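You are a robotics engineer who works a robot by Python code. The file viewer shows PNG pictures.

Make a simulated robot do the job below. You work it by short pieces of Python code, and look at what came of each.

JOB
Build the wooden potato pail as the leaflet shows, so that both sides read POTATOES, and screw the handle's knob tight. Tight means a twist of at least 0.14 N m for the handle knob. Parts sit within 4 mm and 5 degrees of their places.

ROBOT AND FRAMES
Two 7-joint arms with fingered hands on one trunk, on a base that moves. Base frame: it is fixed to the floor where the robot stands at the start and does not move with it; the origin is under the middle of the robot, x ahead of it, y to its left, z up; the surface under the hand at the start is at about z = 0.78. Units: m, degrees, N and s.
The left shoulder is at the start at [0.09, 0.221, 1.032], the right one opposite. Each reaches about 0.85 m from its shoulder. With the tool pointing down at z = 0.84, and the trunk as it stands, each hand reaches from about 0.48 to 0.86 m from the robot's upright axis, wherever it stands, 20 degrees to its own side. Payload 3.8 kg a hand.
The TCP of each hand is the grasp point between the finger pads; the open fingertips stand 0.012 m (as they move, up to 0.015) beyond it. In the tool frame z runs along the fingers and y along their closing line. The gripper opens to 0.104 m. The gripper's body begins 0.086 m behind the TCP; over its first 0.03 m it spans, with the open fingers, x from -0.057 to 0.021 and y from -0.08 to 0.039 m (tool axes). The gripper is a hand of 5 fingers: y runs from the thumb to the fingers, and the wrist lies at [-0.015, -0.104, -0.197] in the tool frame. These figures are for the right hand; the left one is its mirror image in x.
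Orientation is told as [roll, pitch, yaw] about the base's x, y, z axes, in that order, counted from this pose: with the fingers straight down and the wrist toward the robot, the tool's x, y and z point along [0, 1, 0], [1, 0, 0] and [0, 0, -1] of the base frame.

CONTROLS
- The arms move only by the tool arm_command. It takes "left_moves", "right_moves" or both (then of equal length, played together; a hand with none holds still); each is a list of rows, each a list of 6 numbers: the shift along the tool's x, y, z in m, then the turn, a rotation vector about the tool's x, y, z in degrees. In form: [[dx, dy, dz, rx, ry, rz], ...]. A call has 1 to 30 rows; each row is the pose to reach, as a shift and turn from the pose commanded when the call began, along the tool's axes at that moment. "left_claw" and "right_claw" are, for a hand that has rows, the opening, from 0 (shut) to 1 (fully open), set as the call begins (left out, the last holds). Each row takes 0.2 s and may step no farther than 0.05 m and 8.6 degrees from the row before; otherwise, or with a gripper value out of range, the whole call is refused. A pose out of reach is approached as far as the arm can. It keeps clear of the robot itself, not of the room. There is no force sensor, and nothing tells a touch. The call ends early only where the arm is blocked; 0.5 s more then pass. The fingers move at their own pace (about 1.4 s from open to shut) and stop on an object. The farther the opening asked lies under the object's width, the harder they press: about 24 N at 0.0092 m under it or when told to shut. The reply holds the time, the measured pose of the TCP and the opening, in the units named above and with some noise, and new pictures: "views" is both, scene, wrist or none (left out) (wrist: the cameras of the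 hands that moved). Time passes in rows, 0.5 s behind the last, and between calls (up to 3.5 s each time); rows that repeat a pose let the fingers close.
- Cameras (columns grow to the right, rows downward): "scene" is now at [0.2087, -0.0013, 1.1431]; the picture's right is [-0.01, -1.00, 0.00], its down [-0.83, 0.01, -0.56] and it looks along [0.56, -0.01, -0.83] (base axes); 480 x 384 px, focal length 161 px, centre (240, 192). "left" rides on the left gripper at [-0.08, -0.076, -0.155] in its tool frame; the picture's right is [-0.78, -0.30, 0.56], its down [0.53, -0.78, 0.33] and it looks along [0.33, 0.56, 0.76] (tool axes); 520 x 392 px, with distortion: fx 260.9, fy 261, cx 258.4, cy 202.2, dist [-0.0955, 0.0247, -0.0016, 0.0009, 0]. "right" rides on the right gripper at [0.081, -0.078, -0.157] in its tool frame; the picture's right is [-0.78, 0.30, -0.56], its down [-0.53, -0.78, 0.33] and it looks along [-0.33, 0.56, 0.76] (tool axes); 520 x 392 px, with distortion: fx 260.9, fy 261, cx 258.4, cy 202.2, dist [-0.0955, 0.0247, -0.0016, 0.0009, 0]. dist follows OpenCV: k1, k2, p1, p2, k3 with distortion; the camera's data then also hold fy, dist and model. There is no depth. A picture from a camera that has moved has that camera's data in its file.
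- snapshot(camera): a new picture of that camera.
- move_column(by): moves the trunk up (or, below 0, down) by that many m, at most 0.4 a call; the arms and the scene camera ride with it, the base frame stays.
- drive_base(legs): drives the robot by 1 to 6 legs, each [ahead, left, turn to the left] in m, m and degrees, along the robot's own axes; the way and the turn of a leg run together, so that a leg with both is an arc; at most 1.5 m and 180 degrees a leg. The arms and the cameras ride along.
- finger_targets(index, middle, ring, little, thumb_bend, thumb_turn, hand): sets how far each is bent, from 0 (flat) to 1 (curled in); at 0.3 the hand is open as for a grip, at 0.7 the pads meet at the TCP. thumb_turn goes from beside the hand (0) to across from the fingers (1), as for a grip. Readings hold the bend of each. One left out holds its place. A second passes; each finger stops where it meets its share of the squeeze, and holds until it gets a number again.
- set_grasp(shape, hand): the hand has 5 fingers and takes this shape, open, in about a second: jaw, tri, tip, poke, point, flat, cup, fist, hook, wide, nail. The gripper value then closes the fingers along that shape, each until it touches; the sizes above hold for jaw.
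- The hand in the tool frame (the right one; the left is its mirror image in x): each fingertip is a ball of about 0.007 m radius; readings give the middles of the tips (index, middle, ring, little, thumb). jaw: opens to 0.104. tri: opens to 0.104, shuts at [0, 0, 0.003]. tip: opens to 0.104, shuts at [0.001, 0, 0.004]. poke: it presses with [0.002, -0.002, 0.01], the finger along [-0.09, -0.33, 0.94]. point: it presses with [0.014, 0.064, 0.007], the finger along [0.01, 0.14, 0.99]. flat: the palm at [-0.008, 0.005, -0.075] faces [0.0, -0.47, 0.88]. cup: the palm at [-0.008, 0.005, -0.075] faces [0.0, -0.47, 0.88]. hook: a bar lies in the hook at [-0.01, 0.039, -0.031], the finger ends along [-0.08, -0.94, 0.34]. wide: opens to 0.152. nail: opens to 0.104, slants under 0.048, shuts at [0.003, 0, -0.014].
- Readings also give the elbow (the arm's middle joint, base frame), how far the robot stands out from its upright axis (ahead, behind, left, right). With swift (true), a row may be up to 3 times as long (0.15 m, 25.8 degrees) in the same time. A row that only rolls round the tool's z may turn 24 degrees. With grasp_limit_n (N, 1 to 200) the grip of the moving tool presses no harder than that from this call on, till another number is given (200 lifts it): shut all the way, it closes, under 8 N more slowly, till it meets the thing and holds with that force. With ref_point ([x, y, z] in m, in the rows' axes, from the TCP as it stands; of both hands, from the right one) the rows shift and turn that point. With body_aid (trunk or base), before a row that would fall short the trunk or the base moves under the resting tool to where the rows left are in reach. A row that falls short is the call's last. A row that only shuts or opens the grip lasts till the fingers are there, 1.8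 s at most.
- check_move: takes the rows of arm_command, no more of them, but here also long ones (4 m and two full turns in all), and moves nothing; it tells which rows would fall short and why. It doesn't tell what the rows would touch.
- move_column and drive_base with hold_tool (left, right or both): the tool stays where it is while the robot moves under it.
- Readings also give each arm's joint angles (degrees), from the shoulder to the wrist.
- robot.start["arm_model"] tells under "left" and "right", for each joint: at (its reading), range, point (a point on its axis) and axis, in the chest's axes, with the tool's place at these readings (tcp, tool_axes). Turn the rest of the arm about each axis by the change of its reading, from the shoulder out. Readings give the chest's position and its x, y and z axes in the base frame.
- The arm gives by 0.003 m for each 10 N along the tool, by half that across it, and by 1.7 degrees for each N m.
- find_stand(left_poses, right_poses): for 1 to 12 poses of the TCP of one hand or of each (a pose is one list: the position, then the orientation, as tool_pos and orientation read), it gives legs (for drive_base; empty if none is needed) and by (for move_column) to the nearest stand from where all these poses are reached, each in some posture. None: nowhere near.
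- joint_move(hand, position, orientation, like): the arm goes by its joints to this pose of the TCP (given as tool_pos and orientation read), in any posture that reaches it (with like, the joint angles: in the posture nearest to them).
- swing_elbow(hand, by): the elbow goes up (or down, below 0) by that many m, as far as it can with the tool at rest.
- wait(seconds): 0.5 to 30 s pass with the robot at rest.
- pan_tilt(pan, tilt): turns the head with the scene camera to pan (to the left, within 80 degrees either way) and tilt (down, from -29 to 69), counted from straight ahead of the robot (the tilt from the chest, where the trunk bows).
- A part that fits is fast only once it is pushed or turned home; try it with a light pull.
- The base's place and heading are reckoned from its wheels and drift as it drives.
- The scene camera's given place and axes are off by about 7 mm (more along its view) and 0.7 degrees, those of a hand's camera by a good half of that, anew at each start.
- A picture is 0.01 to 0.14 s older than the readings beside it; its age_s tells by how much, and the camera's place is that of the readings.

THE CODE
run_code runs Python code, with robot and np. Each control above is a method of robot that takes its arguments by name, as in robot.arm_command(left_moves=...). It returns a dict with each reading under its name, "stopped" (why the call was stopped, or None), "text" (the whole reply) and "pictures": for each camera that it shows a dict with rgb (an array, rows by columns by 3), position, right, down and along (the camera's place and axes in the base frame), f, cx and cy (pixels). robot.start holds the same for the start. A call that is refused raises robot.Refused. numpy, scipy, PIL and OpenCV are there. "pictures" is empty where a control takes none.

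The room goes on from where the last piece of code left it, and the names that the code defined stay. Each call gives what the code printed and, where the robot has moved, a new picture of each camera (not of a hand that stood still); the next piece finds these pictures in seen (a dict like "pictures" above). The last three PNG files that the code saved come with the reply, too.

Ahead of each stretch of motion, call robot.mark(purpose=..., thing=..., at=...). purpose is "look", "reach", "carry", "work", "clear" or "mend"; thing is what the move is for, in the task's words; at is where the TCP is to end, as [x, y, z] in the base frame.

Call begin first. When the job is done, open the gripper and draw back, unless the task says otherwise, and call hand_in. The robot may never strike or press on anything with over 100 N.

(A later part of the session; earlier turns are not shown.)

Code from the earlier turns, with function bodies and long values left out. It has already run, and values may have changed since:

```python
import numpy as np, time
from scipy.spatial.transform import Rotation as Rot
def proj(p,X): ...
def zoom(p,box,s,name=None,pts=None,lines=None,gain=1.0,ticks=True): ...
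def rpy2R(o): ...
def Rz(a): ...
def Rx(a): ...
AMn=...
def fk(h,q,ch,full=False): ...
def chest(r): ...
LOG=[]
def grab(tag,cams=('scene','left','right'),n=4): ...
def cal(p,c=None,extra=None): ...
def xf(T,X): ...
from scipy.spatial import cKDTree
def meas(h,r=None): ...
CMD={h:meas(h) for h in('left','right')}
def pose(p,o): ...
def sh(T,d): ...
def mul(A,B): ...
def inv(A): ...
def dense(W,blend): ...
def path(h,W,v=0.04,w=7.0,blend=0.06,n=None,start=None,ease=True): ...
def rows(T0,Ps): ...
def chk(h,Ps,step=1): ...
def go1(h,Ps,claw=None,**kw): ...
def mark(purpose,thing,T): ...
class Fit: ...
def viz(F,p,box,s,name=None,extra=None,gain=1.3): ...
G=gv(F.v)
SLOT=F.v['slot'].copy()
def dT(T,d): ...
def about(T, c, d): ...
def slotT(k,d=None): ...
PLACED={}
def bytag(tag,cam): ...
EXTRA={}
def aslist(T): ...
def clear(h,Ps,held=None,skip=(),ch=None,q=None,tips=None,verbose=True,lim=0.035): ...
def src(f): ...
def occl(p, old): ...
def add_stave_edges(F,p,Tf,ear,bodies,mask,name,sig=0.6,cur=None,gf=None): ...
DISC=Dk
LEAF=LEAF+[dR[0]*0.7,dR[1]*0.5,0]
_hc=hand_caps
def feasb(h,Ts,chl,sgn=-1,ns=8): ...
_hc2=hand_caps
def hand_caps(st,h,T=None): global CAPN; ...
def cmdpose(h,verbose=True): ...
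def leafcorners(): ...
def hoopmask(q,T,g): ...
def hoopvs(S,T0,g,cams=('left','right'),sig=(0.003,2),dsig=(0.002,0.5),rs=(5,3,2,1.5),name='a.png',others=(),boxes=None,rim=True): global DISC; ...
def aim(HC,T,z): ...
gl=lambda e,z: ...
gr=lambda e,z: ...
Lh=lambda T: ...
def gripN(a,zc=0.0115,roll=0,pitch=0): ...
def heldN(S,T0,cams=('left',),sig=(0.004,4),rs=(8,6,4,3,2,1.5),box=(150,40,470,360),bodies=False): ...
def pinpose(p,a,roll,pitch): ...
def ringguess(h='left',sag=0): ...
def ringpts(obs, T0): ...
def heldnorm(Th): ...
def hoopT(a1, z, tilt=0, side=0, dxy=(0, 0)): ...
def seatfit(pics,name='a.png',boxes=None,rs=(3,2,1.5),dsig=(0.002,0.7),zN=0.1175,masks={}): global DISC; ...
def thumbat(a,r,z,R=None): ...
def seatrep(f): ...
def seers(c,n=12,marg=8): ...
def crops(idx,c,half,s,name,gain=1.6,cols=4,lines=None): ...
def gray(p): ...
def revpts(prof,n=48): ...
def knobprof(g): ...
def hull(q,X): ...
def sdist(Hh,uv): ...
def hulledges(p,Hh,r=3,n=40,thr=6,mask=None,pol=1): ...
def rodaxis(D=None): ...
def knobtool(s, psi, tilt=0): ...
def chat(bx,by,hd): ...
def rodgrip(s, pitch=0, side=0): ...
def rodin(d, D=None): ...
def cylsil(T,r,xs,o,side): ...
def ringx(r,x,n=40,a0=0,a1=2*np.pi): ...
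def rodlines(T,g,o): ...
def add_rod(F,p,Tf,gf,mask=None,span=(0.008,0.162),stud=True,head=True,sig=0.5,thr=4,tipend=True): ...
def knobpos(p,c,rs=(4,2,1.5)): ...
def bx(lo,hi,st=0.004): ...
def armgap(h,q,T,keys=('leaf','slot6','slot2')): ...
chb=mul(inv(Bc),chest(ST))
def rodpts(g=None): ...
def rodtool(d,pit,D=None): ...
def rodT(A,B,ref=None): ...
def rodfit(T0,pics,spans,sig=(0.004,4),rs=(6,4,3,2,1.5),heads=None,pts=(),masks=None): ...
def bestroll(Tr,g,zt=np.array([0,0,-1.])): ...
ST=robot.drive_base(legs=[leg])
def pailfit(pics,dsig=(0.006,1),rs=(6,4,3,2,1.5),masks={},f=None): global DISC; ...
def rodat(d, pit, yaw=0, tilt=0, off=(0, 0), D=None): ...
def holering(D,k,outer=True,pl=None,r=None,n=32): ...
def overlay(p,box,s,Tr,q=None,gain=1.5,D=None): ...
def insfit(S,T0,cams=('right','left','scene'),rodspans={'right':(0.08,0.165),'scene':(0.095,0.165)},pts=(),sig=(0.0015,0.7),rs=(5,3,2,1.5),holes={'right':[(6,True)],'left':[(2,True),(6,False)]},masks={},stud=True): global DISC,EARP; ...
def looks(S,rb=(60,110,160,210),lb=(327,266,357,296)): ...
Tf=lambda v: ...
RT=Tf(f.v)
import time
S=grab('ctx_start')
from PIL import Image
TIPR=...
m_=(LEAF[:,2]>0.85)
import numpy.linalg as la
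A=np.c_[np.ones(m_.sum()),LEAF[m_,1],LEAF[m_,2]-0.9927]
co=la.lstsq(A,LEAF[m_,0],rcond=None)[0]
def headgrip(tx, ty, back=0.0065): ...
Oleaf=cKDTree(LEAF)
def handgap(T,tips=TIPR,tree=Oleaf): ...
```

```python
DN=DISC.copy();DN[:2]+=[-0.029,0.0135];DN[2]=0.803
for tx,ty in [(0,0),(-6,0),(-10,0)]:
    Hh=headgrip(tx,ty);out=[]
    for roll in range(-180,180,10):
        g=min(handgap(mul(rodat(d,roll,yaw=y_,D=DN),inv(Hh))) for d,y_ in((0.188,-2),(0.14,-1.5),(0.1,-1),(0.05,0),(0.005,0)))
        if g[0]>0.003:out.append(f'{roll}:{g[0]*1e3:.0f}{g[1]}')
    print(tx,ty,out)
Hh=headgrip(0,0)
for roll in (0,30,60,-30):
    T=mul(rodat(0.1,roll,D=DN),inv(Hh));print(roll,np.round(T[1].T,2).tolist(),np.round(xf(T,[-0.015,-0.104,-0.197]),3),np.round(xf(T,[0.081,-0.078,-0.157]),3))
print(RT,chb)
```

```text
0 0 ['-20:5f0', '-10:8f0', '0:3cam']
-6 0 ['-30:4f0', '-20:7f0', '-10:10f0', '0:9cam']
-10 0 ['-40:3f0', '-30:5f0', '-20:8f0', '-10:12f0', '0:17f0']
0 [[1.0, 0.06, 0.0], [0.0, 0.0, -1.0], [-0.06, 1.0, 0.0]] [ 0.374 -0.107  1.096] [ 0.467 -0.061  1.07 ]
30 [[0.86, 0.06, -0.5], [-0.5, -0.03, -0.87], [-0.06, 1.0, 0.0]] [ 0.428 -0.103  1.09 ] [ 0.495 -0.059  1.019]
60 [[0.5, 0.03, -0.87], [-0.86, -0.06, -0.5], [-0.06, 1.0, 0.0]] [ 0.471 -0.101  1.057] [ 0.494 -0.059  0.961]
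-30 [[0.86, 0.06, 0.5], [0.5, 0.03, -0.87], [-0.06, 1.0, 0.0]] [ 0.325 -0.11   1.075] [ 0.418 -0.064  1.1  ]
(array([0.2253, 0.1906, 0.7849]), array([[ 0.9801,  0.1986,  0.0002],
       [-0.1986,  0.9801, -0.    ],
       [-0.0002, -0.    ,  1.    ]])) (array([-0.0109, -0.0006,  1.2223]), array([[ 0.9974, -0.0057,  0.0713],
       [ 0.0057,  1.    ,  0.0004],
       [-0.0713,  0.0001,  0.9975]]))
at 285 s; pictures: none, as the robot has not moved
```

```python
def turned(th,D=None,P_=(0.024,0.066)):
    D=DISC if D is None else D;P=D[:2]+P_;o=D.copy();o[:2]=P+(Rz(th)[:2,:2]@(D[:2]-P));o[3]+=th;return o
Hh=headgrip(0,0)
for th in(-10,-13,-16):
    DN=turned(th);DN[2]=0.803;out=[]
    for roll in range(-180,180,15):
        g=min(handgap(mul(rodat(d,roll,yaw=0,D=DN),inv(Hh))) for d in(0.19,0.14,0.1,0.06,0.03,0.0))
        if g[0]>0.008:out.append(f'{roll}:{g[0]*1e3:.0f}{g[1]}')
    print(th,np.round(DN,3),out)
DN=turned(-13);DN[2]=0.803
t0=time.time()
stands=[(x,y,h) for x in(-0.12,-0.2,-0.28,-0.36) for y in(0.2,0.3,0.4) for h in(-10,0)]
chl=[chat(*s) for s in stands]
rolls=[-90,-60,-30,0,30]
Tp=[mul(mul(RT,(np.zeros(3),Rx(r))),inv(Hh)) for r in rolls]
print([np.round(xf(T,[-0.015,-0.104,-0.197]),3) for T in Tp])
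mg,qq=feasb('right',Tp,chl,sgn=-1);mg2,qq2=feasb('right',Tp,chl,sgn=1)
for s,m,m2 in zip(stands,mg,mg2):print(s,np.round(m),np.round(m2))
print(time.time()-t0, AMn['right']['rg'])
```

```text
-10 [ 0.382  0.277  0.803 -6.349  0.09 ] ['-60:14f1', '-45:12f0', '-30:13f0', '-15:17f0', '0:17cam']
-13 [ 0.379  0.279  0.803 -9.349  0.09 ] ['-150:15palm', '-90:9f3', '-75:17f3', '-60:24f0', '-45:22f0', '-30:23f0', '-15:27f0', '0:31cam']
-16 [  0.376   0.281   0.803 -12.349   0.09 ] ['-165:22wrist', '-150:25f3', '-135:18f3', '-120:15f3', '-105:15f3', '-90:19f3', '-75:27f3', '-60:34f0', '-45:32f0', '-30:34f0', '-15:37f0', '0:43f0', '15:19cam']
[array([0.043, 0.333, 0.77 ]), array([0.042, 0.327, 0.824]), array([0.036, 0.295, 0.867]), array([0.026, 0.246, 0.888]), array([0.015, 0.194, 0.882])]
(-0.12, 0.2, -10) [-1. -1. -1. -1. -1.] [-1. -1.  6. -1. -1.]
(-0.12, 0.2, 0) [-1. -1.  2. -1. -1.] [-1. -1.  7. -1. -1.]
(-0.12, 0.3, -10) [-1. -1. -1. -1. -1.] [-1. -1. -1. -1. -1.]
(-0.12, 0.3, 0) [-1. -1. -1. -1. -1.] [-1. -1. -1. -1. -1.]
(-0.12, 0.4, -10) [-1. 17. 26. 26. 25.] [-1. -1. -1. -1. -1.]
(-0.12, 0.4, 0) [-1. -1. 24. 23. 22.] [-1. -1. -1. -1. -1.]
(-0.2, 0.2, -10) [-1. -1. 18. 31. 41.] [-1. -1.  7.  2. -1.]
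(-0.2, 0.2, 0) [-1.  2. 11. 30. 43.] [-1.  5. 13.  3. -1.]
(-0.2, 0.3, -10) [-1.  9. 24. 39. 38.] [-1.  6.  9. -1. -1.]
(-0.2, 0.3, 0) [-1.  2. 19. 32. 33.] [-1.  5.  8. -1. -1.]
(-0.2, 0.4, -10) [14. 18. 29. 36. 34.] [-1.  2.  2. -1. -1.]
(-0.2, 0.4, 0) [-1.  8. 23. 31. 29.] [-1.  2.  2. -1. -1.]
(-0.28, 0.2, -10) [-1. -1. 13. 26. 36.] [-1. -1.  4.  2. -1.]
(-0.28, 0.2, 0) [-1.  9. 21. 35. 45.] [-1.  3. 13.  4. -1.]
(-0.28, 0.3, -10) [ 8. 18. 28. 43. 51.] [ 2. 10.  9.  2. -1.]
(-0.28, 0.3, 0) [ 9. 10. 25. 44. 44.] [ 5. 10. 19.  2. -1.]
(-0.28, 0.4, -10) [13. 21. 36. 49. 47.] [ 2.  6.  2. -1. -1.]
(-0.28, 0.4, 0) [ 5. -1. 30. 42. 40.] [27.  6.  2. -1. -1.]
(-0.36, 0.2, -10) [-1. -1. -1. 16. 27.] [-1. -1. -1.  6. -1.]
(-0.36, 0.2, 0) [-1. -1. 14. 29. 39.] [-1. -1.  9.  6. -1.]
(-0.36, 0.3, -10) [-1.  2. 22. 35. 44.] [-1. -1. 10.  2. -1.]
(-0.36, 0.3, 0) [-1. 22. 34. 47. 55.] [-1. 13. 11.  2. -1.]
(-0.36, 0.4, -10) [-1. 27. 39. 49. 57.] [-1.  7.  5. -1. -1.]
(-0.36, 0.4, 0) [22. 26. 38. 57. 55.] [22. 10.  4. -1. -1.]
2.2314064502716064 [[ -66.  170.]
 [ -23.  147.]
 [-147.  147.]
 [   2.  144.]
 [-164.  164.]
 [-115.  115.]
 [-172.  172.]]
at 285 s; pictures: none, as the robot has not moved
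```

```python
DN=turned(-14);DN[2]=0.803
def knobtoolD(s,psi,D):
    c,u=rodaxis(D);z=-u;y=np.cross(u,[0,0,1.]);x=np.cross(y,z);return (c+u*s,np.c_[x,y,z]@Rz(psi))
stands=[(x,y,h) for x in(-0.1,-0.16,-0.2,-0.25) for y in(0.2,0.28,0.36) for h in(-10,0)]
chl=[chat(*s) for s in stands]
Ti=[mul(rodat(d,r,D=DN),inv(Hh)) for r in(-60,-30,0) for d in(0.2,0.0)]
mg,qq=feasb('right',Ti,chl,sgn=-1,ns=10)
psis=list(range(-150,61,30))
Tk=[knobtoolD(0.11,p,DN) for p in psis]
mk,qk=feasb('left',Tk,chl,sgn=-1,ns=8);mk2,qk2=feasb('left',Tk,chl,sgn=1,ns=8)
print(psis)
for s,m,a,b in zip(stands,mg,mk,mk2):print(s,np.round(m).astype(int),np.round(a).astype(int),np.round(b).astype(int))
print(AMn['left']['rg'].T)
```

```text
[-150, -120, -90, -60, -30, 0, 30, 60]
(-0.1, 0.2, -10) [31 30 33 32 43 40] [-1 16 35 36 -1 15 -1 19] [ 2 19 41 50 -1 38 50 26]
(-0.1, 0.2, 0) [-1 22 20 24 32 33] [-1 11 32 45 49 47 -1 -1] [-1 15 37 53 32 34 48 23]
(-0.1, 0.28, -10) [ 2 30 43 33 39 43] [ 5 23 39 43 40 -1 30 27] [ 8 27 49 43 27 46 58 37]
(-0.1, 0.28, 0) [-1 23 10 25 21 34] [-1 19 39 52 48 48 30 -1] [ 2 23 47 52 40 40 58 34]
(-0.1, 0.36, -10) [-1 35 44 38 33 48] [12 30 45 40 37 42 34 30] [16 34 51 40 37 42 55 45]
(-0.1, 0.36, 0) [-1 23  6 29 23 39] [ 3 23 43 49 46 50 36 25] [ 6 29 50 49 46 47 65 42]
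(-0.16, 0.2, -10) [43 43 46 47 43 48] [-1  5 28 41 48 17 -1 11] [-1  9 32 50 21 35 44 16]
(-0.16, 0.2, 0) [ 9 35 38 37 43 43] [-1 -1 22 41 49 45 29 -1] [-1 -1 28 49 29 29 40 -1]
(-0.16, 0.28, -10) [48 44 49 47 36 54] [-1 14 35 51 53 -1 28 -1] [-1 19 43 58 38 39 54 29]
(-0.16, 0.28, 0) [-1 35 29 38 38 49] [-1  4 33 48 57 46 -1 -1] [-1  7 37 56 35 31 52 -1]
(-0.16, 0.36, -10) [50 48 43 52 26 46] [-1 21 43 55 51 50 37 -1] [-1 27 50 56 46 45 63 38]
(-0.16, 0.36, 0) [-1 39 36 42 31 49] [-1 11 40 56 57 42 35 -1] [-1 16 42 63 42 40 56 21]
(-0.2, 0.2, -10) [52 53 56 54 43 48] [-1 -1 22 42 48 -1 31 -1] [-1 -1 27 48 27 30 38 -1]
(-0.2, 0.2, 0) [43 44 47 47 43 46] [-1 -1 -1 37 46 43 -1 -1] [-1 -1 -1 43 24 22 -1 -1]
(-0.2, 0.28, -10) [56 54 52 58 33 50] [-1 -1 31 49 55 50 -1 -1] [-1 -1 38 57 35 26 50 -1]
(-0.2, 0.28, 0) [48 44 51 48 36 53] [-1 -1 24 45 54 42 -1 -1] [-1 -1 29 53 30 29 34 -1]
(-0.2, 0.36, -10) [50 58 43 60 21 42] [-1 10 37 51 59 47 -1 -1] [-1 14 43 64 39 37 58 17]
(-0.2, 0.36, 0) [-1 48 42 52 30 46] [-1 -1 30 52 51 38 35 -1] [-1 -1 36 55 37 36 40 -1]
(-0.25, 0.2, -10) [59 50 56 46 38 37] [-1 -1 -1 35 46 -1 -1 -1] [-1 -1 -1 40 21 24 -1 -1]
(-0.25, 0.2, 0) [55 56 56 61 42 53] [-1 -1 -1 -1 25 -1 -1 -1] [-1 -1 -1 -1 13 -1 -1 -1]
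(-0.25, 0.28, -10) [56 53 49 52 27 43] [-1 -1 14 44 53 48 21 -1] [-1 -1 14 50 29 25 21 -1]
(-0.25, 0.28, 0) [55 57 50 62 34 49] [-1 -1 -1 26 41 31 -1 -1] [-1 -1 -1 26 22 20 -1 -1]
(-0.25, 0.36, -10) [48 53 37 56 -1 36] [-1 -1 27 50 55 43 31 -1] [-1 -1 26 55 35 30 31 -1]
(-0.25, 0.36, 0) [50 61 40 55 21 44] [-1 -1 -1 33 41 31 -1 -1] [-1 -1 -1 33 28 22 -1 -1]
[[ -66.  -23. -147.    2. -164. -115. -172.]
 [ 170.  147.  147.  144.  164.  115.  172.]]
at 285 s; pictures: none, as the robot has not moved
```

```python
D_old=DISC.copy()
f=pailfit([S['scene'],S['left'],S['right']],dsig=(0.003,0.7),rs=(3,2,1.5))
for j in (2,6):print(j,np.round(f.v['pl%d'%j][:3]*1e3,1),np.round(np.degrees(f.v['pl%d'%j][3:]),1))
Image.fromarray(np.hstack([viz(f,S['right'],(0,20,200,300),3.2),viz(f,S['left'],(240,60,430,320),3.2*280/260)[:896]])).save('a.png')
print(EXTRA['hoopW'].mean(0),EXTRA['hoopN'].mean(0))
```

```text
disc [0.3928 0.2711 0.8044 3.3816 0.0905] moved [-0.3 -0.8  0.4] sd [0.8 0.9 0.5 0.4] rms 0.54
2 [ 0.   0.1 -0.6] [-0.2  0.1 -0.1]
6 [ 0.  -0.  -0.5] [ 0.1 -0.2 -0.6]
[0.3942 0.2684 0.817 ] [0.3942 0.2684 0.9284]
at 285 s; pictures: a.png
```

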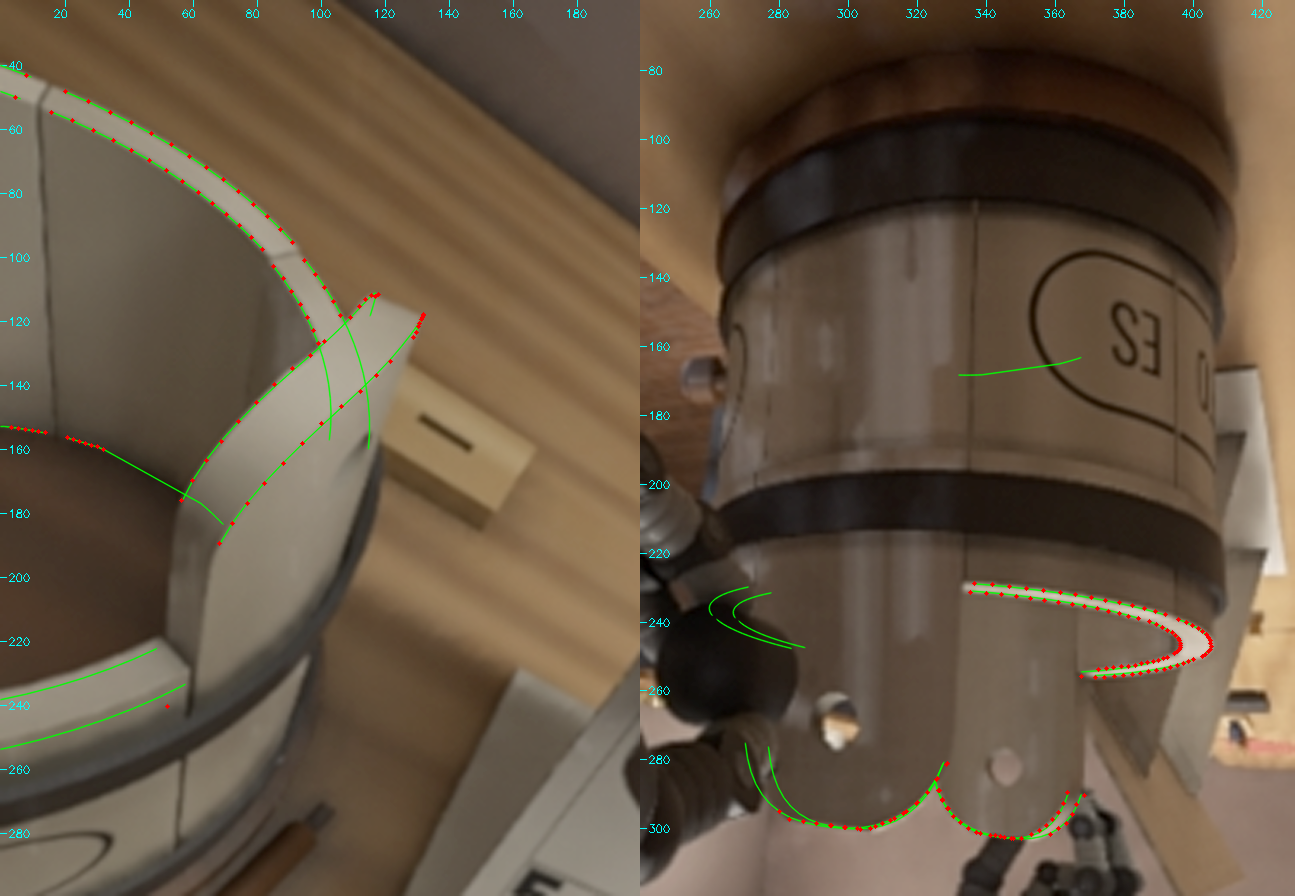

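```python
def toplines(D=None):
    D=DISC if D is None else D;L=[]
    for j in PLACED:
        if PLACED[j]['ear']:continue
        T=slotT(j,D);a=np.radians(np.linspace(-G['al'],G['al'],12))
        for o in(0,G['th']):
            R_=G['Ro']-G['k']*G['H']-o;L.append(xf(T,np.c_[R_*np.cos(a)-G['Rs'],R_*np.sin(a),a*0+G['H']]))
    return L
c5=xf(slotT(5),[-0.008,0.025,0.145])
crops([284,287,293,296,299,302],c5,45,7,'a.png',cols=3,lines=toplines())
crops([285,294,297,300],xf(slotT(5),[-0.008,0.0,0.145]),25,10,'b.png',cols=4,lines=toplines())
crops([285,294,297,300],xf(slotT(5),[-0.008,0.0,0.145]),25,10,'c.png',cols=4)
```

```text
at 285 s; pictures: a.png, b.png, c.png
```

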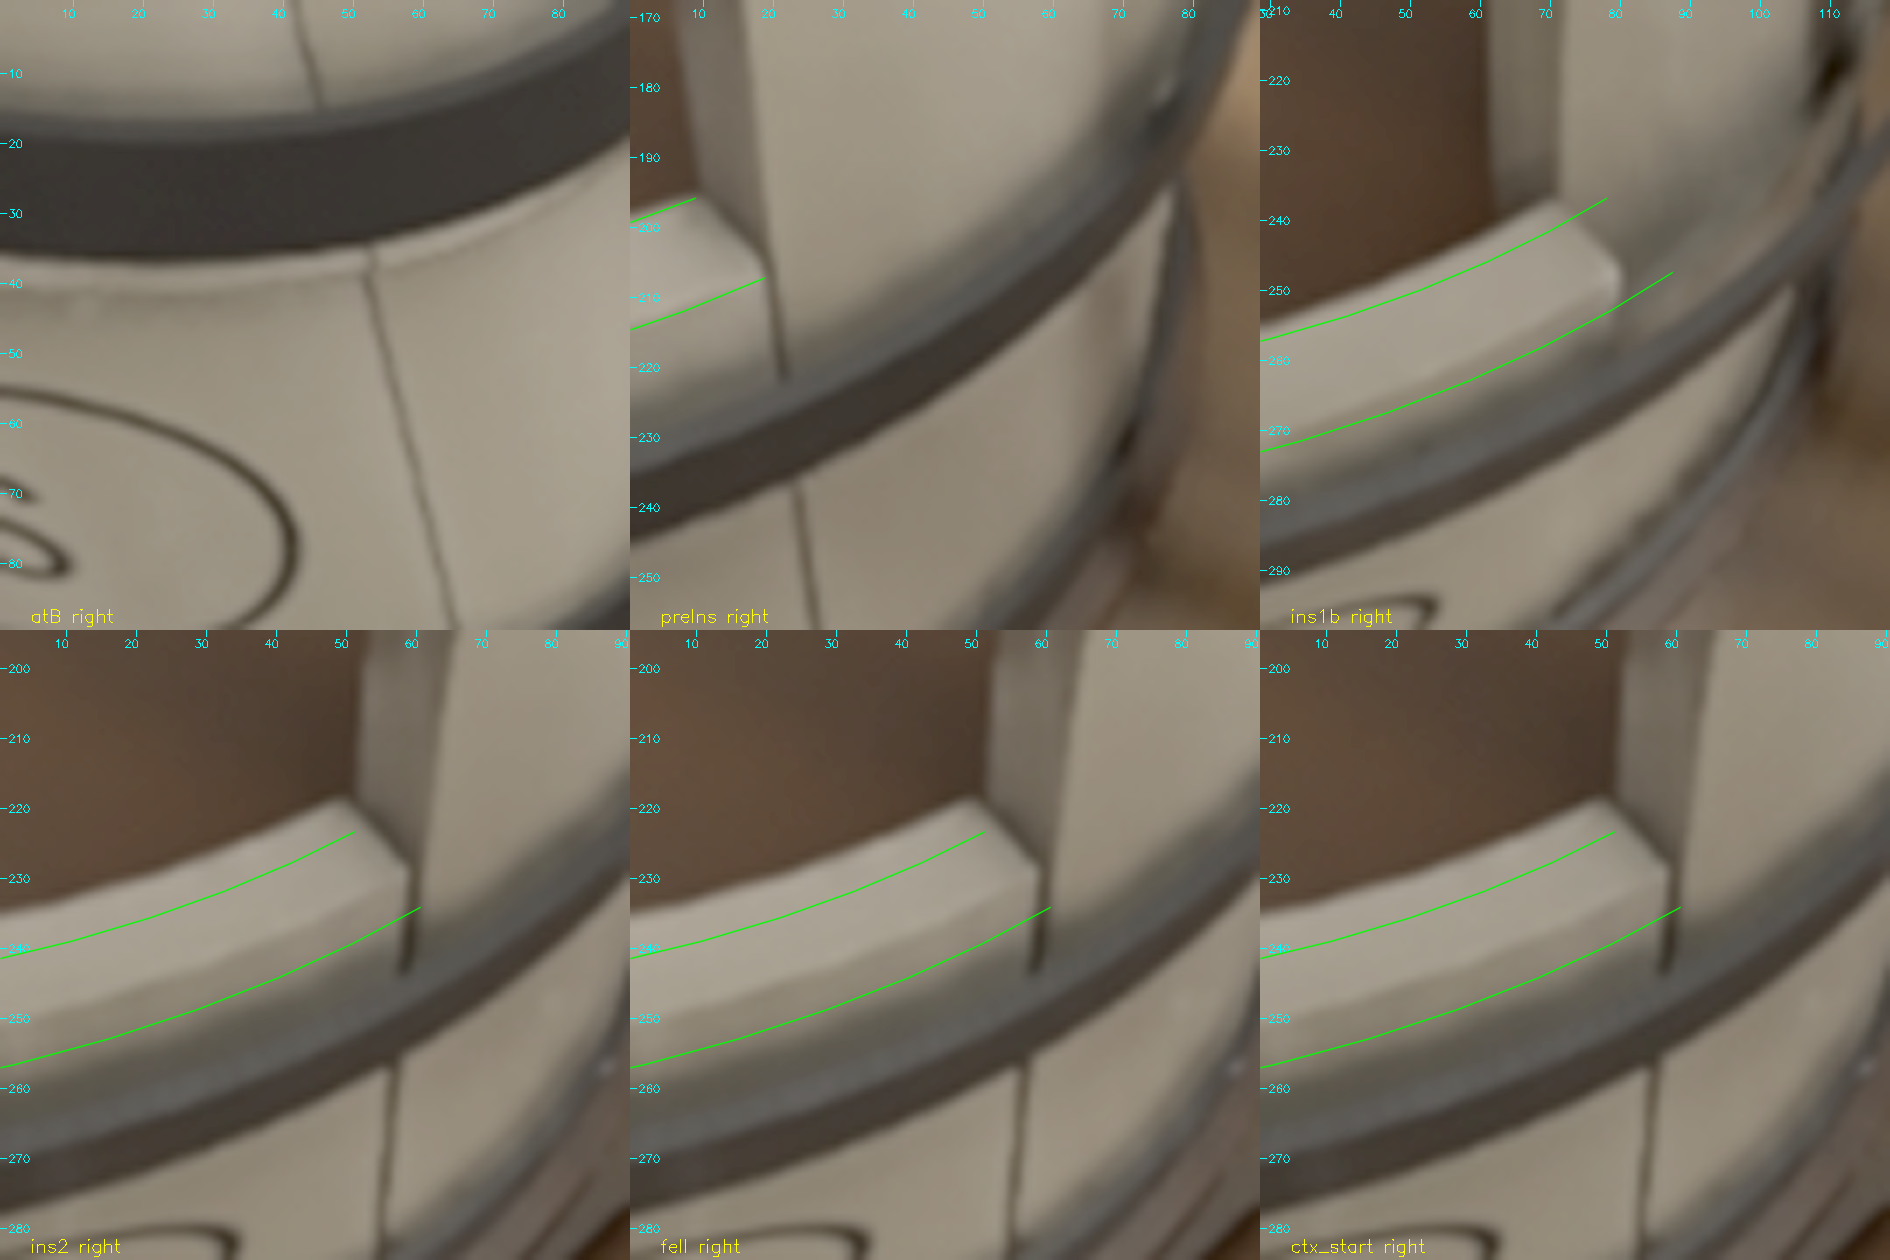

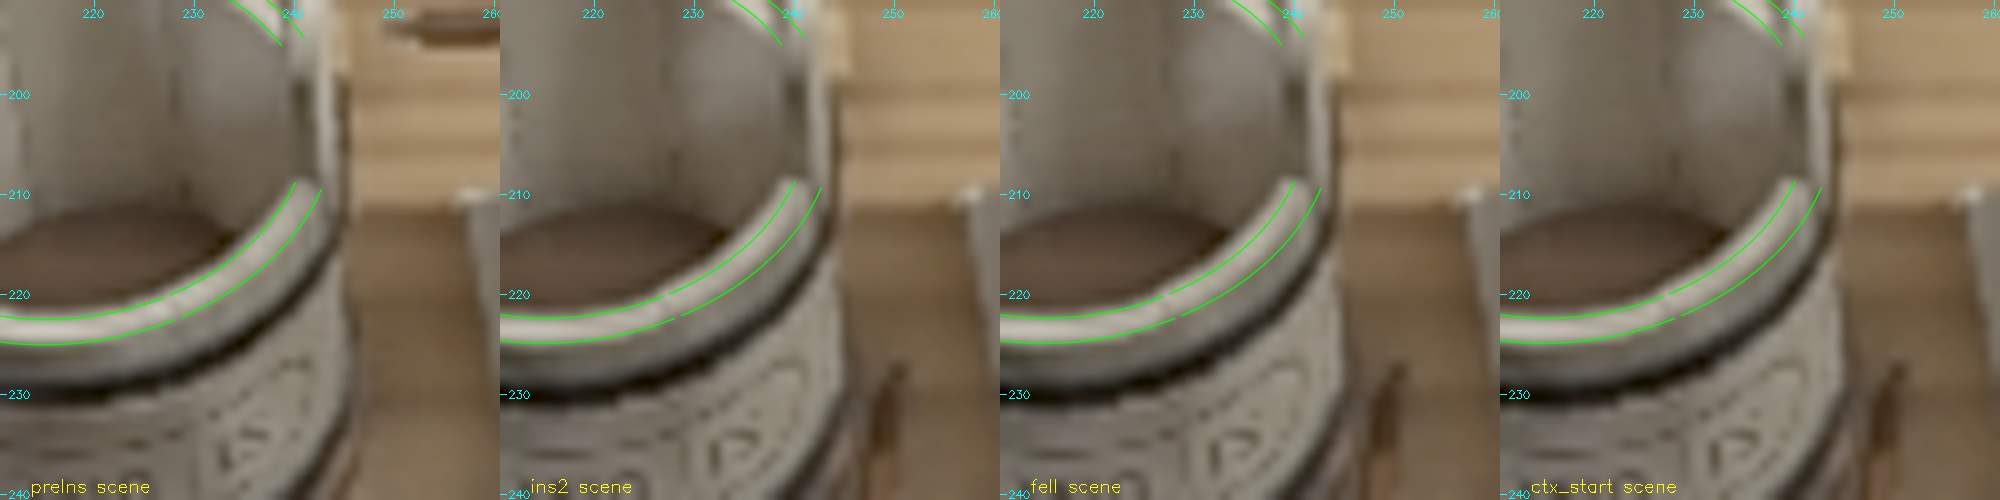

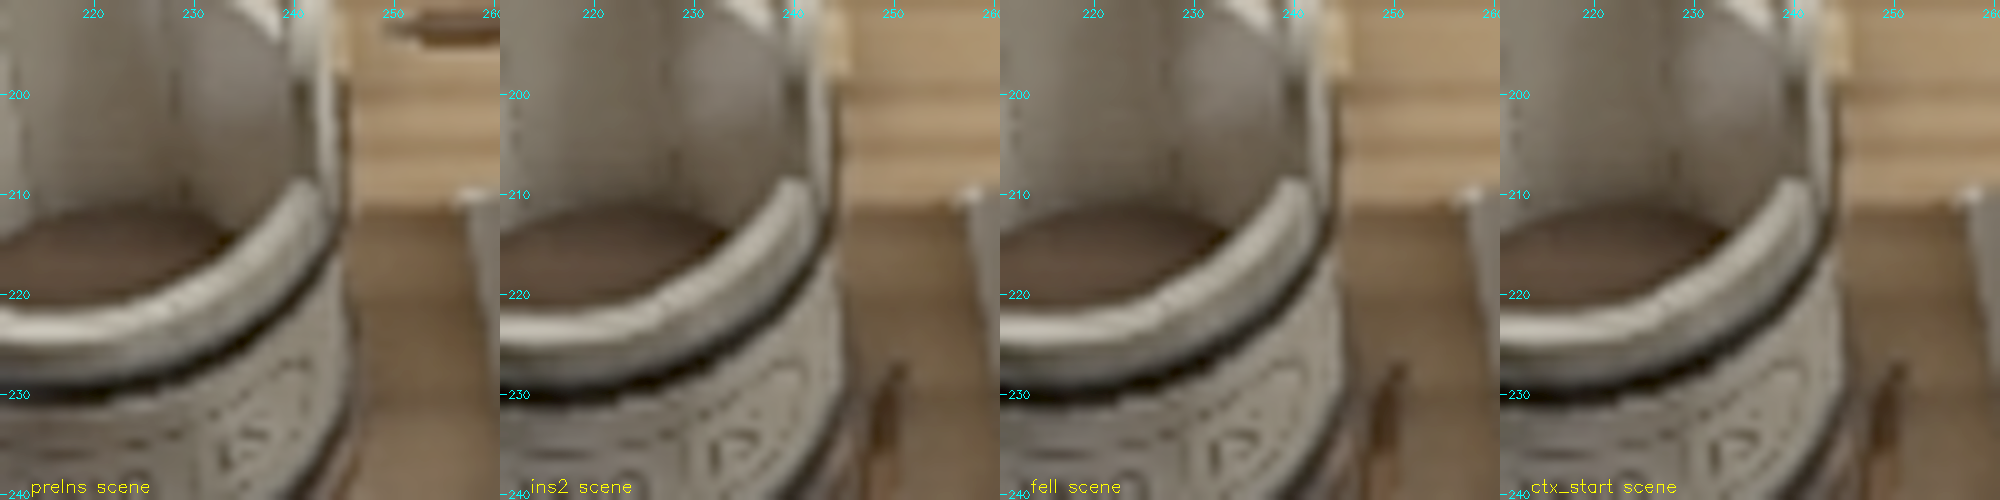

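```python
def loosefit(pics,D0,rs=(7,5,3,2,1.5),ps=(0.0004,0.0004,0.0015),as_=(.4,1.0,1.2)):
    f=Fit();f.add('disc',D0,[0.004,0.004,0.0006,1.0,1e-6]);f.add('slot',SLOT,1e-6)
    for j in PLACED:f.add('pl%d'%j,np.zeros(6),np.r_[ps,np.radians(as_)])
    Pf=lambda j:lambda v:dT(slotT(j,v['disc']),v['pl%d'%j])
    for r_ in rs:
        f.terms=[];bod=[(Pf(j)(f.v),PLACED[j]['ear']) for j in PLACED]
        for p in pics:
            m=occl(p,0);f.pic(p)
            for j in PLACED:add_stave_edges(f,p,Pf(j),PLACED[j]['ear'],bod,m,'pl',sig=0.7,gf=lambda v:G,cur=['ibot','to','ti'])
        f.search(r_ if True else 0);f.solve(2)
    print('disc',np.round(f.v['disc'],4),'rms',round(f.rms,2))
    for j in sorted(PLACED):print(j,np.round(f.v['pl%d'%j][:3]*1e3,1),np.round(np.degrees(f.v['pl%d'%j][3:]),1),'sd z',round(f.sd['pl%d'%j][2]*1e3,1))
    return f
D0=DISC.copy();D0[1]-=0.003
fa=loosefit([LOG[285],LOG[286],LOG[287]],D0,rs=(4,3,2,1.5))
D0=DISC.copy();D0[1]+=0.001;D0[2]+=0.000
fb=loosefit([S['scene'],S['left'],S['right']],D0,rs=(6,5,3,2,1.5))
Image.fromarray(np.hstack([viz(fa,LOG[287],(0,0,160,280),3.5),viz(fb,S['right'],(0,20,160,300),3.5),viz(fb,S['scene'],(180,170,260,268),10)])).save('a.png')
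print({k:np.round(v*1e3,1) for k,v in fb.v.items() if not k.startswith('pl') and k not in('disc','slot')})
```

```text
disc [0.3933 0.2696 0.8046 3.1756 0.0905] rms 0.58
0 [0.  0.  0.1] [-0.3 -0.3 -0.4] sd z 0.6
1 [-0.   0.   1.2] [-0.1  1.5 -0.7] sd z 0.6
2 [-0.   0.  -1.2] [-0.  -0.3  0.2] sd z 0.6
3 [-0.  -0.   0.2] [ 0.  -0.2  0. ] sd z 1.4
4 [-0.   0.   0.3] [-0.  -0.1 -0. ] sd z 1.4
5 [-0.  -0.   0.6] [ 0.1 -0.4  0.2] sd z 1.4
6 [ 0.  -0.  -1.3] [ 0.1 -0.1 -0.2] sd z 0.6
7 [0.1 0.  1.2] [-0.2 -0.8 -0. ] sd z 0.6
disc [0.393  0.2717 0.8046 3.2248 0.0905] rms 0.44
0 [0.1 0.  0.6] [-0.2 -0.3  0. ] sd z 0.6
1 [-0.1  0.   0.7] [ 0.  -0.  -0.1] sd z 0.6
2 [ 0.   0.  -1.1] [-0.1  0.2 -0. ] sd z 0.6
3 [0. 0. 0.] [-0.   0.2 -0. ] sd z 1.4
4 [-0.   0.   0.2] [-0.   0.  -0.1] sd z 1.4
5 [-0.1 -0.   0.3] [ 0.1 -0.9  0.2] sd z 1.3
6 [ 0.  -0.  -0.9] [-0.  -0.3 -0.5] sd z 0.6
7 [ 0.  -0.   1.4] [-0.2 -0.9  0.2] sd z 0.6
{'pic_ctx_start_scene': array([ 0.4, -0.3,  0. , -0.1,  0.7, -0.2]), 'pic_ctx_start_left': array([ 0.3, -0.1, -0.2,  0.5,  0.2, -0.3]), 'pic_ctx_start_right': array([-0.7,  0.5, -0.1,  0.3, -0.5, -0.1])}
at 285 s; pictures: a.png
```

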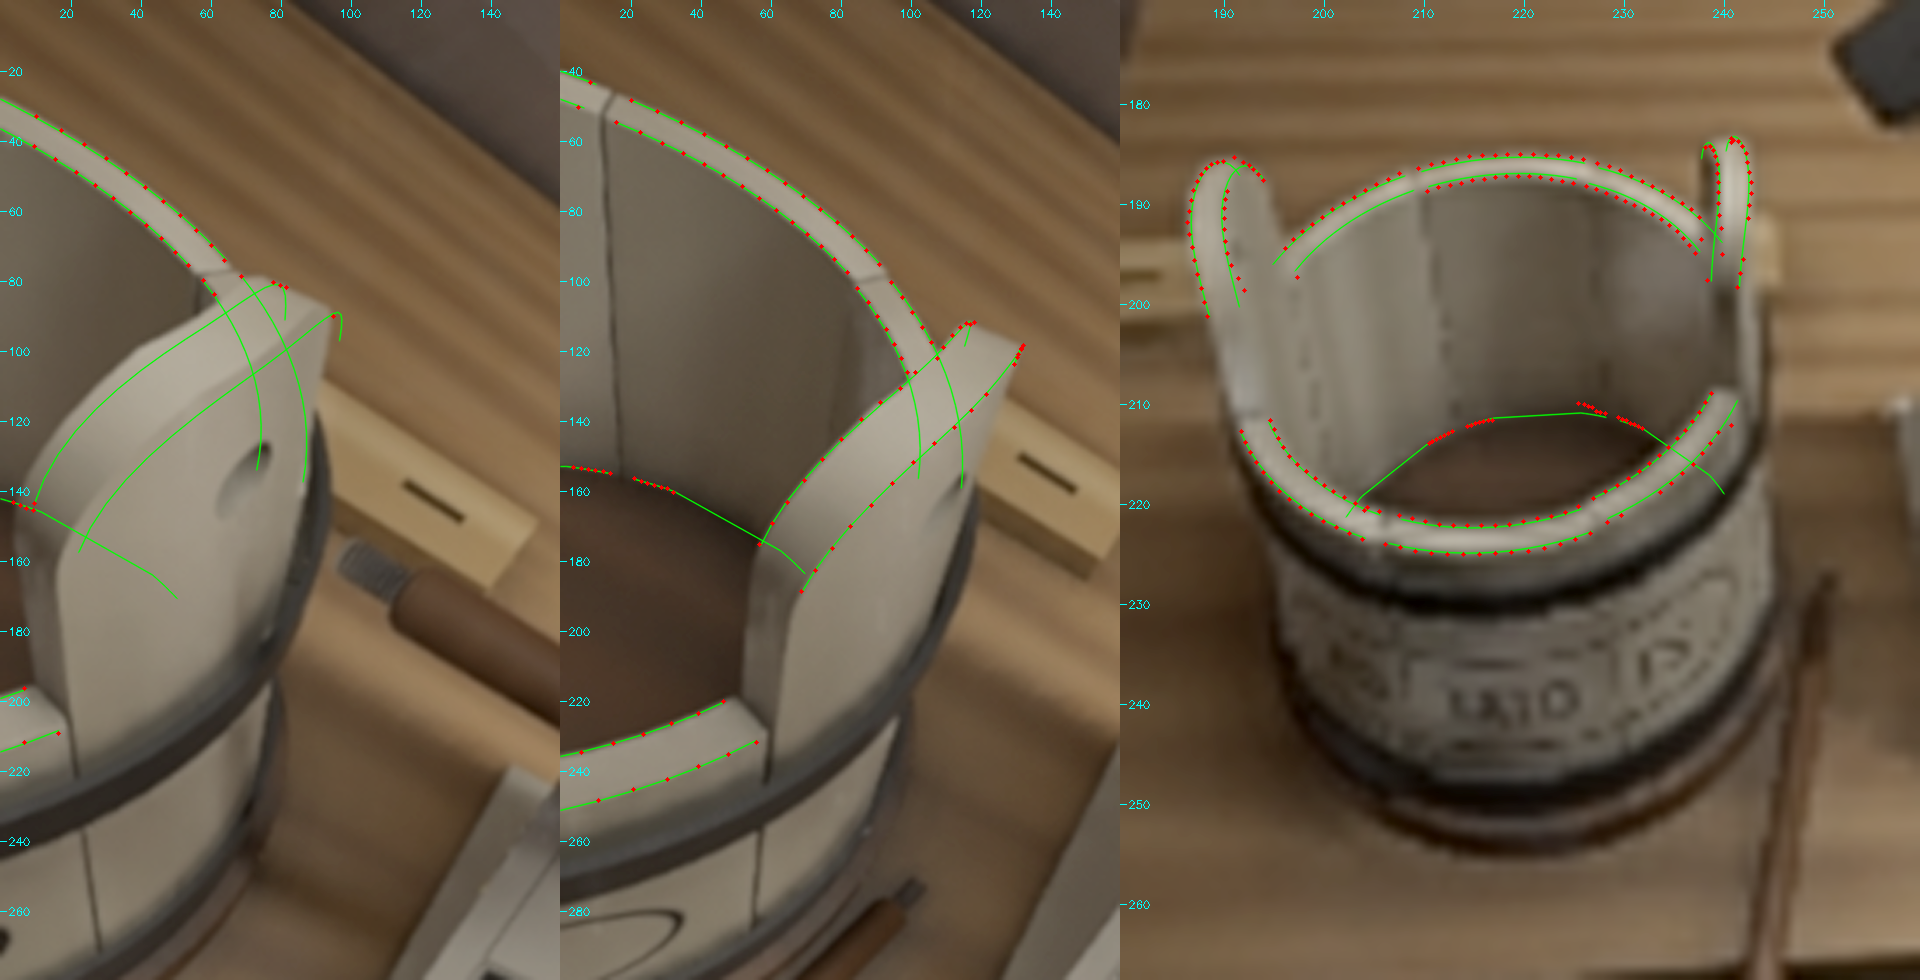

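```python
DISC=np.array([0.393,0.2717,0.8038,3.25,DISC[4]])
def setpail():
    for k in('hoopW','hoopN'):EXTRA[k]=EXTRA[k]-np.r_[EXTRA[k].mean(0)[:2]-DISC[:2],0]
setpail()
EXTRA['rod']=xf(RT,rodpts())
CMD['right']=cmdpose('right');CMD['left']=cmdpose('left')
zE=0.979;rE=G['Ro']-G['k']*(zE-DISC[2])-G['th']/2
pE=np.r_[DISC[:2]+Rz(DISC[3])[:2,:2]@[0,-rE],zE]
RE=rpy2R([0,0,90+DISC[3]])@Rx(0)
# lean the tool with the ear's taper
ax=Rz(DISC[3])@[1,0,0];RE=Rot.from_rotvec(-np.radians(2.8)*ax).as_matrix()@RE
print(RE.T.round(3))
TE=(pE-RE@[0,-0.0005,0.003],RE)
Wp=[pose([0.388,0.105,1.04],[0,-6,25]),mul(TE,(np.array([0,-0.002,-0.068]),np.eye(3))),TE]
P1=path('right',Wp,v=0.03,w=8,blend=0.03)
tips04=TIPR.copy();tips04[:2,1]=0.028;tips04[4,1]=-0.029
b,tr=clear('right',P1,tips=tips04,lim=0.05)
PP=np.r_[DISC[:2]+[0.024,0.066],0]
def arcE(th,dz=0):
    M=(PP-Rz(th)@PP+[0,0,dz],Rz(th));return mul(M,TE)
P2=[arcE(-15*s,-0.0005*min(1,4*s)) for s in (1-np.cos(np.linspace(0,np.pi,11)[1:]))/2]
clear('right',P2,q=tr[-1][0],tips=TIPR,lim=0.05)
print(chk('right',P1+P2,step=2))
print(robot.find_stand(right_poses=[aslist(Tp[3])]))
```

```text
right commanded - believed (array([ 0.3,  0.1, -0.2]), array([ 0.  ,  0.01, -0.01])) measured - commanded (array([0.4, 0.6, 0.6]), array([-0.03,  0.19, -0.07]))
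left commanded - believed (array([ 0.2, -0.1, -0.1]), array([0.01, 0.  , 0.01])) measured - commanded (array([ 1. , -1.5, -1.2]), array([ 0.1 , -0.1 , -0.03]))
[[-0.998 -0.057  0.   ]
 [-0.057  0.997 -0.049]
 [ 0.003 -0.049 -0.999]]
right 16 rows; ik err 0.0 q end [ 85.  32. -83.  86. 105. -66. -44.] | slot6-f2 4@15, leaf-f1 7@0, slot5-f0 29@15, slot7-f1 29@15, hoopN-thb 37@15
right 10 rows; ik err 0.0 q end [ 82.  38. -81. 102.  90. -60. -16.] | slot6-thb -2@7, slot5-thb 18@9, slot7-f1 26@0, hoopN-thb 32@8, slot4-f0 37@9, leaf-thb2 43@0
every row is in reach
right fingertips at the last pose, as now bent (base frame): [[0.353, 0.211, 0.977], [0.371, 0.208, 0.977], [0.384, 0.192, 1.038], [0.394, 0.189, 1.044], [0.358, 0.19, 0.979]]
{'stopped': None, 'text': 'legs: []\nby: 0.0', 'legs': [], 'by': 0.0, 'pictures': {}}
at 285 s; pictures: scene
```

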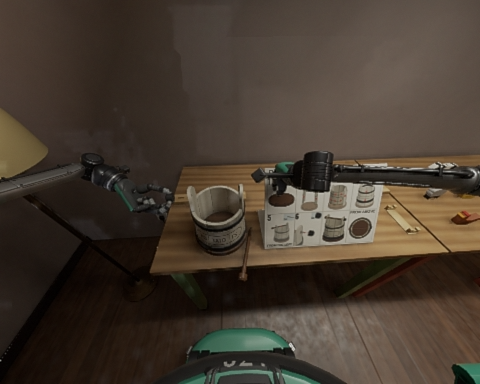

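```python
TE=sh(TE,[0,0,0.001])
Wp=[pose([0.386,0.105,1.04],[0,-6,25]),mul(TE,(np.array([0,-0.002,-0.068]),np.eye(3))),TE]
P1=path('right',Wp,v=0.03,w=8,blend=0.03)
mark('reach','right ear of the pail',TE)
go1('right',P1,claw=0.36)
S=grab('earturn0')
print(ST['right_fingertips'],ST['right_joint angles'],ST['chest position'])
Image.fromarray(np.hstack([zoom(cal(S['right']),(160,100,360,300),4,gain=1.4,lines=[holering(DISC,6,True)]),zoom(cal(S['left']),(290,230,390,330),8,gain=1.6,lines=[holering(DISC,6,False)])])).save('a.png')
```

```text
t 288.5 stopped None base [-0.0904, 0.195, 0.5] chest [-0.1009, 0.1976, 1.2242]
  right [0.3981, 0.1932, 0.9819] [0.1, 2.7, 93.0] open 0.0362 err mm [ 0.5  2.5 -1.1] deg [ 0.1  0.1 -0.3] q [91.2, 32.0, -92.0, 85.9, 111.7, -60.5, -45.6]
[[0.0098, 0.0249, 0.0046], [-0.0091, 0.0259, 0.004], [-0.0254, -0.0068, -0.0564], [-0.0356, -0.0073, -0.0617], [0.0004, -0.0272, 0.0027]] [91.2, 32.0, -92.0, 85.9, 111.7, -60.5, -45.6] [-0.1009, 0.1976, 1.2242]
at 288 s; pictures: scene, right, a.png
```

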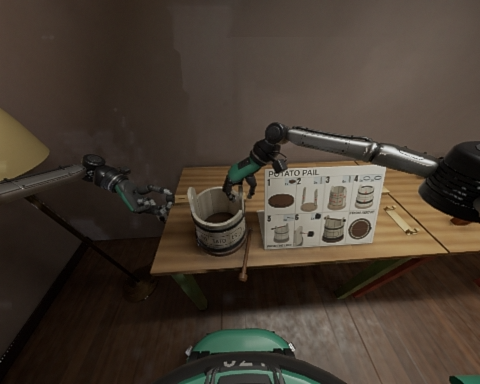

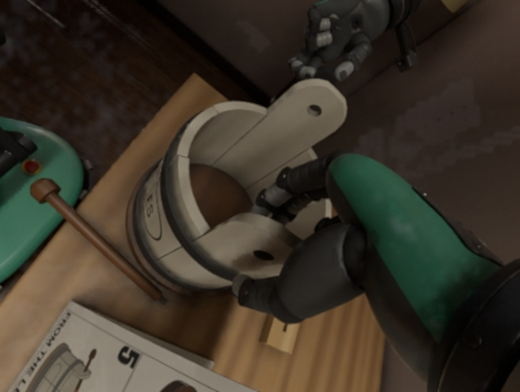

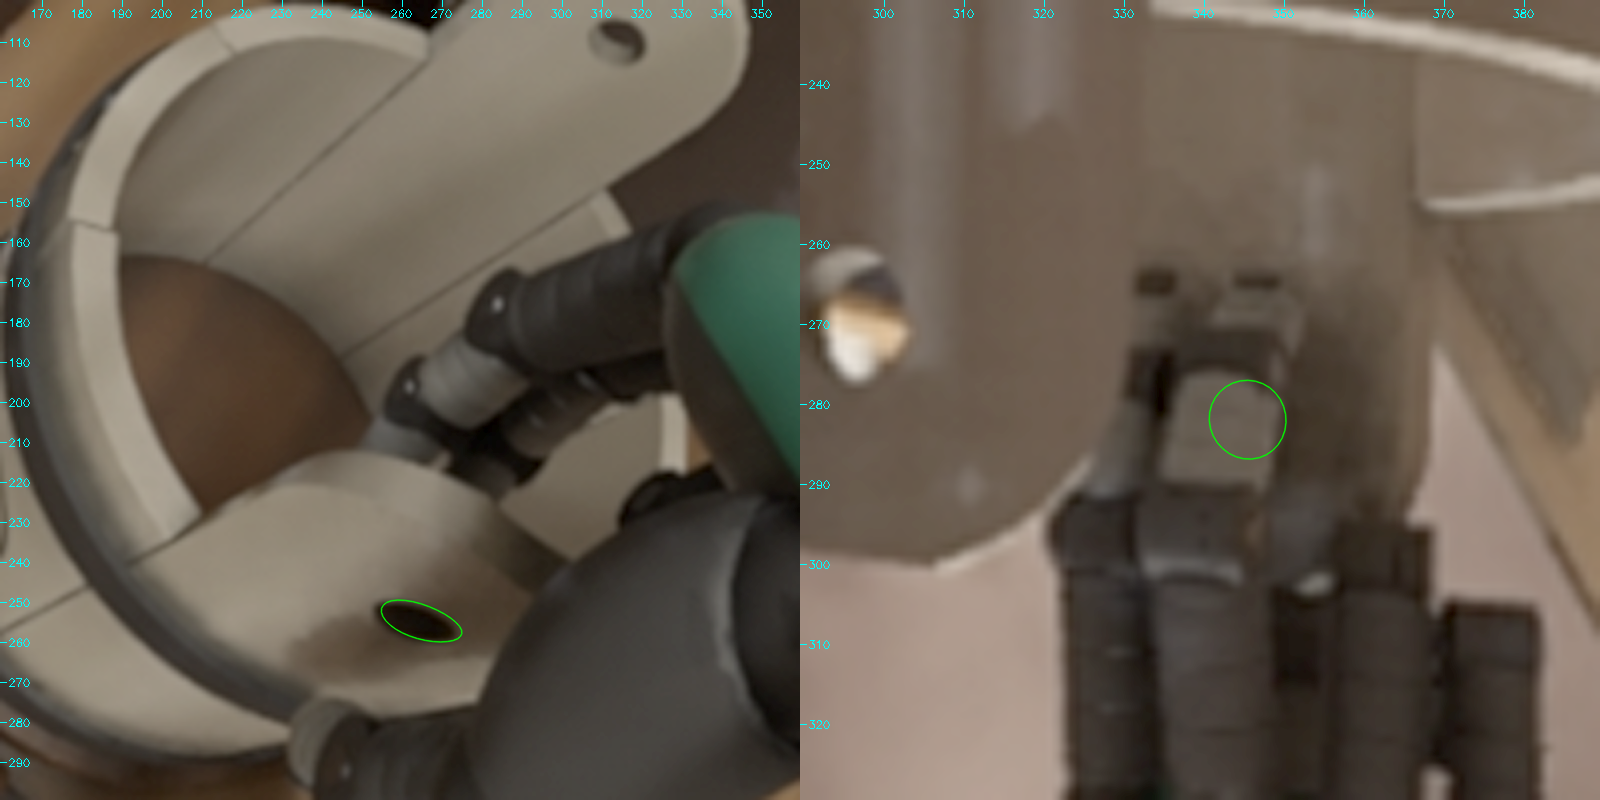

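```python
CMD['right']=cmdpose('right')
e=meas('right')[0]-CMD['right'][0];print(e)
TEc=(np.r_[TE[0][:2]-e[:2]*0.8,CMD['right'][0][2]],TE[1])
mark('reach','right ear of the pail',TE)
go1('right',[TEc]*3,claw=0.0,grasp_limit_n=14)
print(ST['right_fingertips'])
def arcE(th,dz=0):
    M=(PP-Rz(th)@PP+[0,0,dz],Rz(th));return mul(M,TEc)
P2=[arcE(-15*s,-0.0006*min(1,4*s)) for s in (1-np.cos(np.linspace(0,np.pi,11)[1:]))/2]
mark('work','turn the pail by its ear to make room for the handle',P2[-1])
go1('right',P2)
S=grab('earturn1')
print(ST['right_fingertips'])
Image.fromarray(np.hstack([zoom(p,(170,160,280,290),7,gain=1.5) for p in(bytag('earturn0','scene'),S['scene'])])).save('a.png')
Image.fromarray(np.hstack([zoom(p,(220,50,440,330),3.5,gain=1.6) for p in(bytag('earturn0','left'),S['left'])])).save('b.png')
```

```text
right commanded - believed (array([ 0.1, -0. ,  0.3]), array([ 0.  , -0.01, -0.01])) measured - commanded (array([ 0.4,  2.5, -1.3]), array([ 0.09,  0.11, -0.24]))
[ 0.0004  0.0025 -0.0013]
t 289.5 stopped None base [-0.0904, 0.195, 0.5] chest [-0.1009, 0.1976, 1.2242]
  right [0.3986, 0.1899, 0.9821] [0.1, 2.7, 93.0] open 0.012 err mm [ 1.3  1.2 -1.1] deg [ 0.1  0.1 -0.3] q [91.1, 32.5, -92.0, 86.1, 111.7, -60.6, -45.8]
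[[0.0095, 0.0147, 0.0039], [-0.0095, 0.0124, 0.0042], [-0.0254, -0.0068, -0.0564], [-0.0356, -0.0073, -0.0617], [0.0003, -0.013, 0.0032]]
t 292.0 stopped None base [-0.0905, 0.195, 0.5] chest [-0.1004, 0.1971, 1.2237]
  right [0.3618, 0.1972, 0.9836] [-0.1, 2.6, 78.5] open 0.0035 err mm [ 2.4 -1.7  1. ] deg [ 0.2 -0.1  0.3] q [96.0, 38.5, -97.9, 102.4, 100.3, -50.0, -18.4]
[[0.0075, 0.0075, 0.0029], [-0.0079, 0.0096, 0.0041], [-0.0252, -0.0036, -0.0659], [-0.0372, -0.0063, -0.0711], [-0.0022, -0.0103, 0.0032]]
at 292 s; pictures: scene, right, a.png, b.png
```

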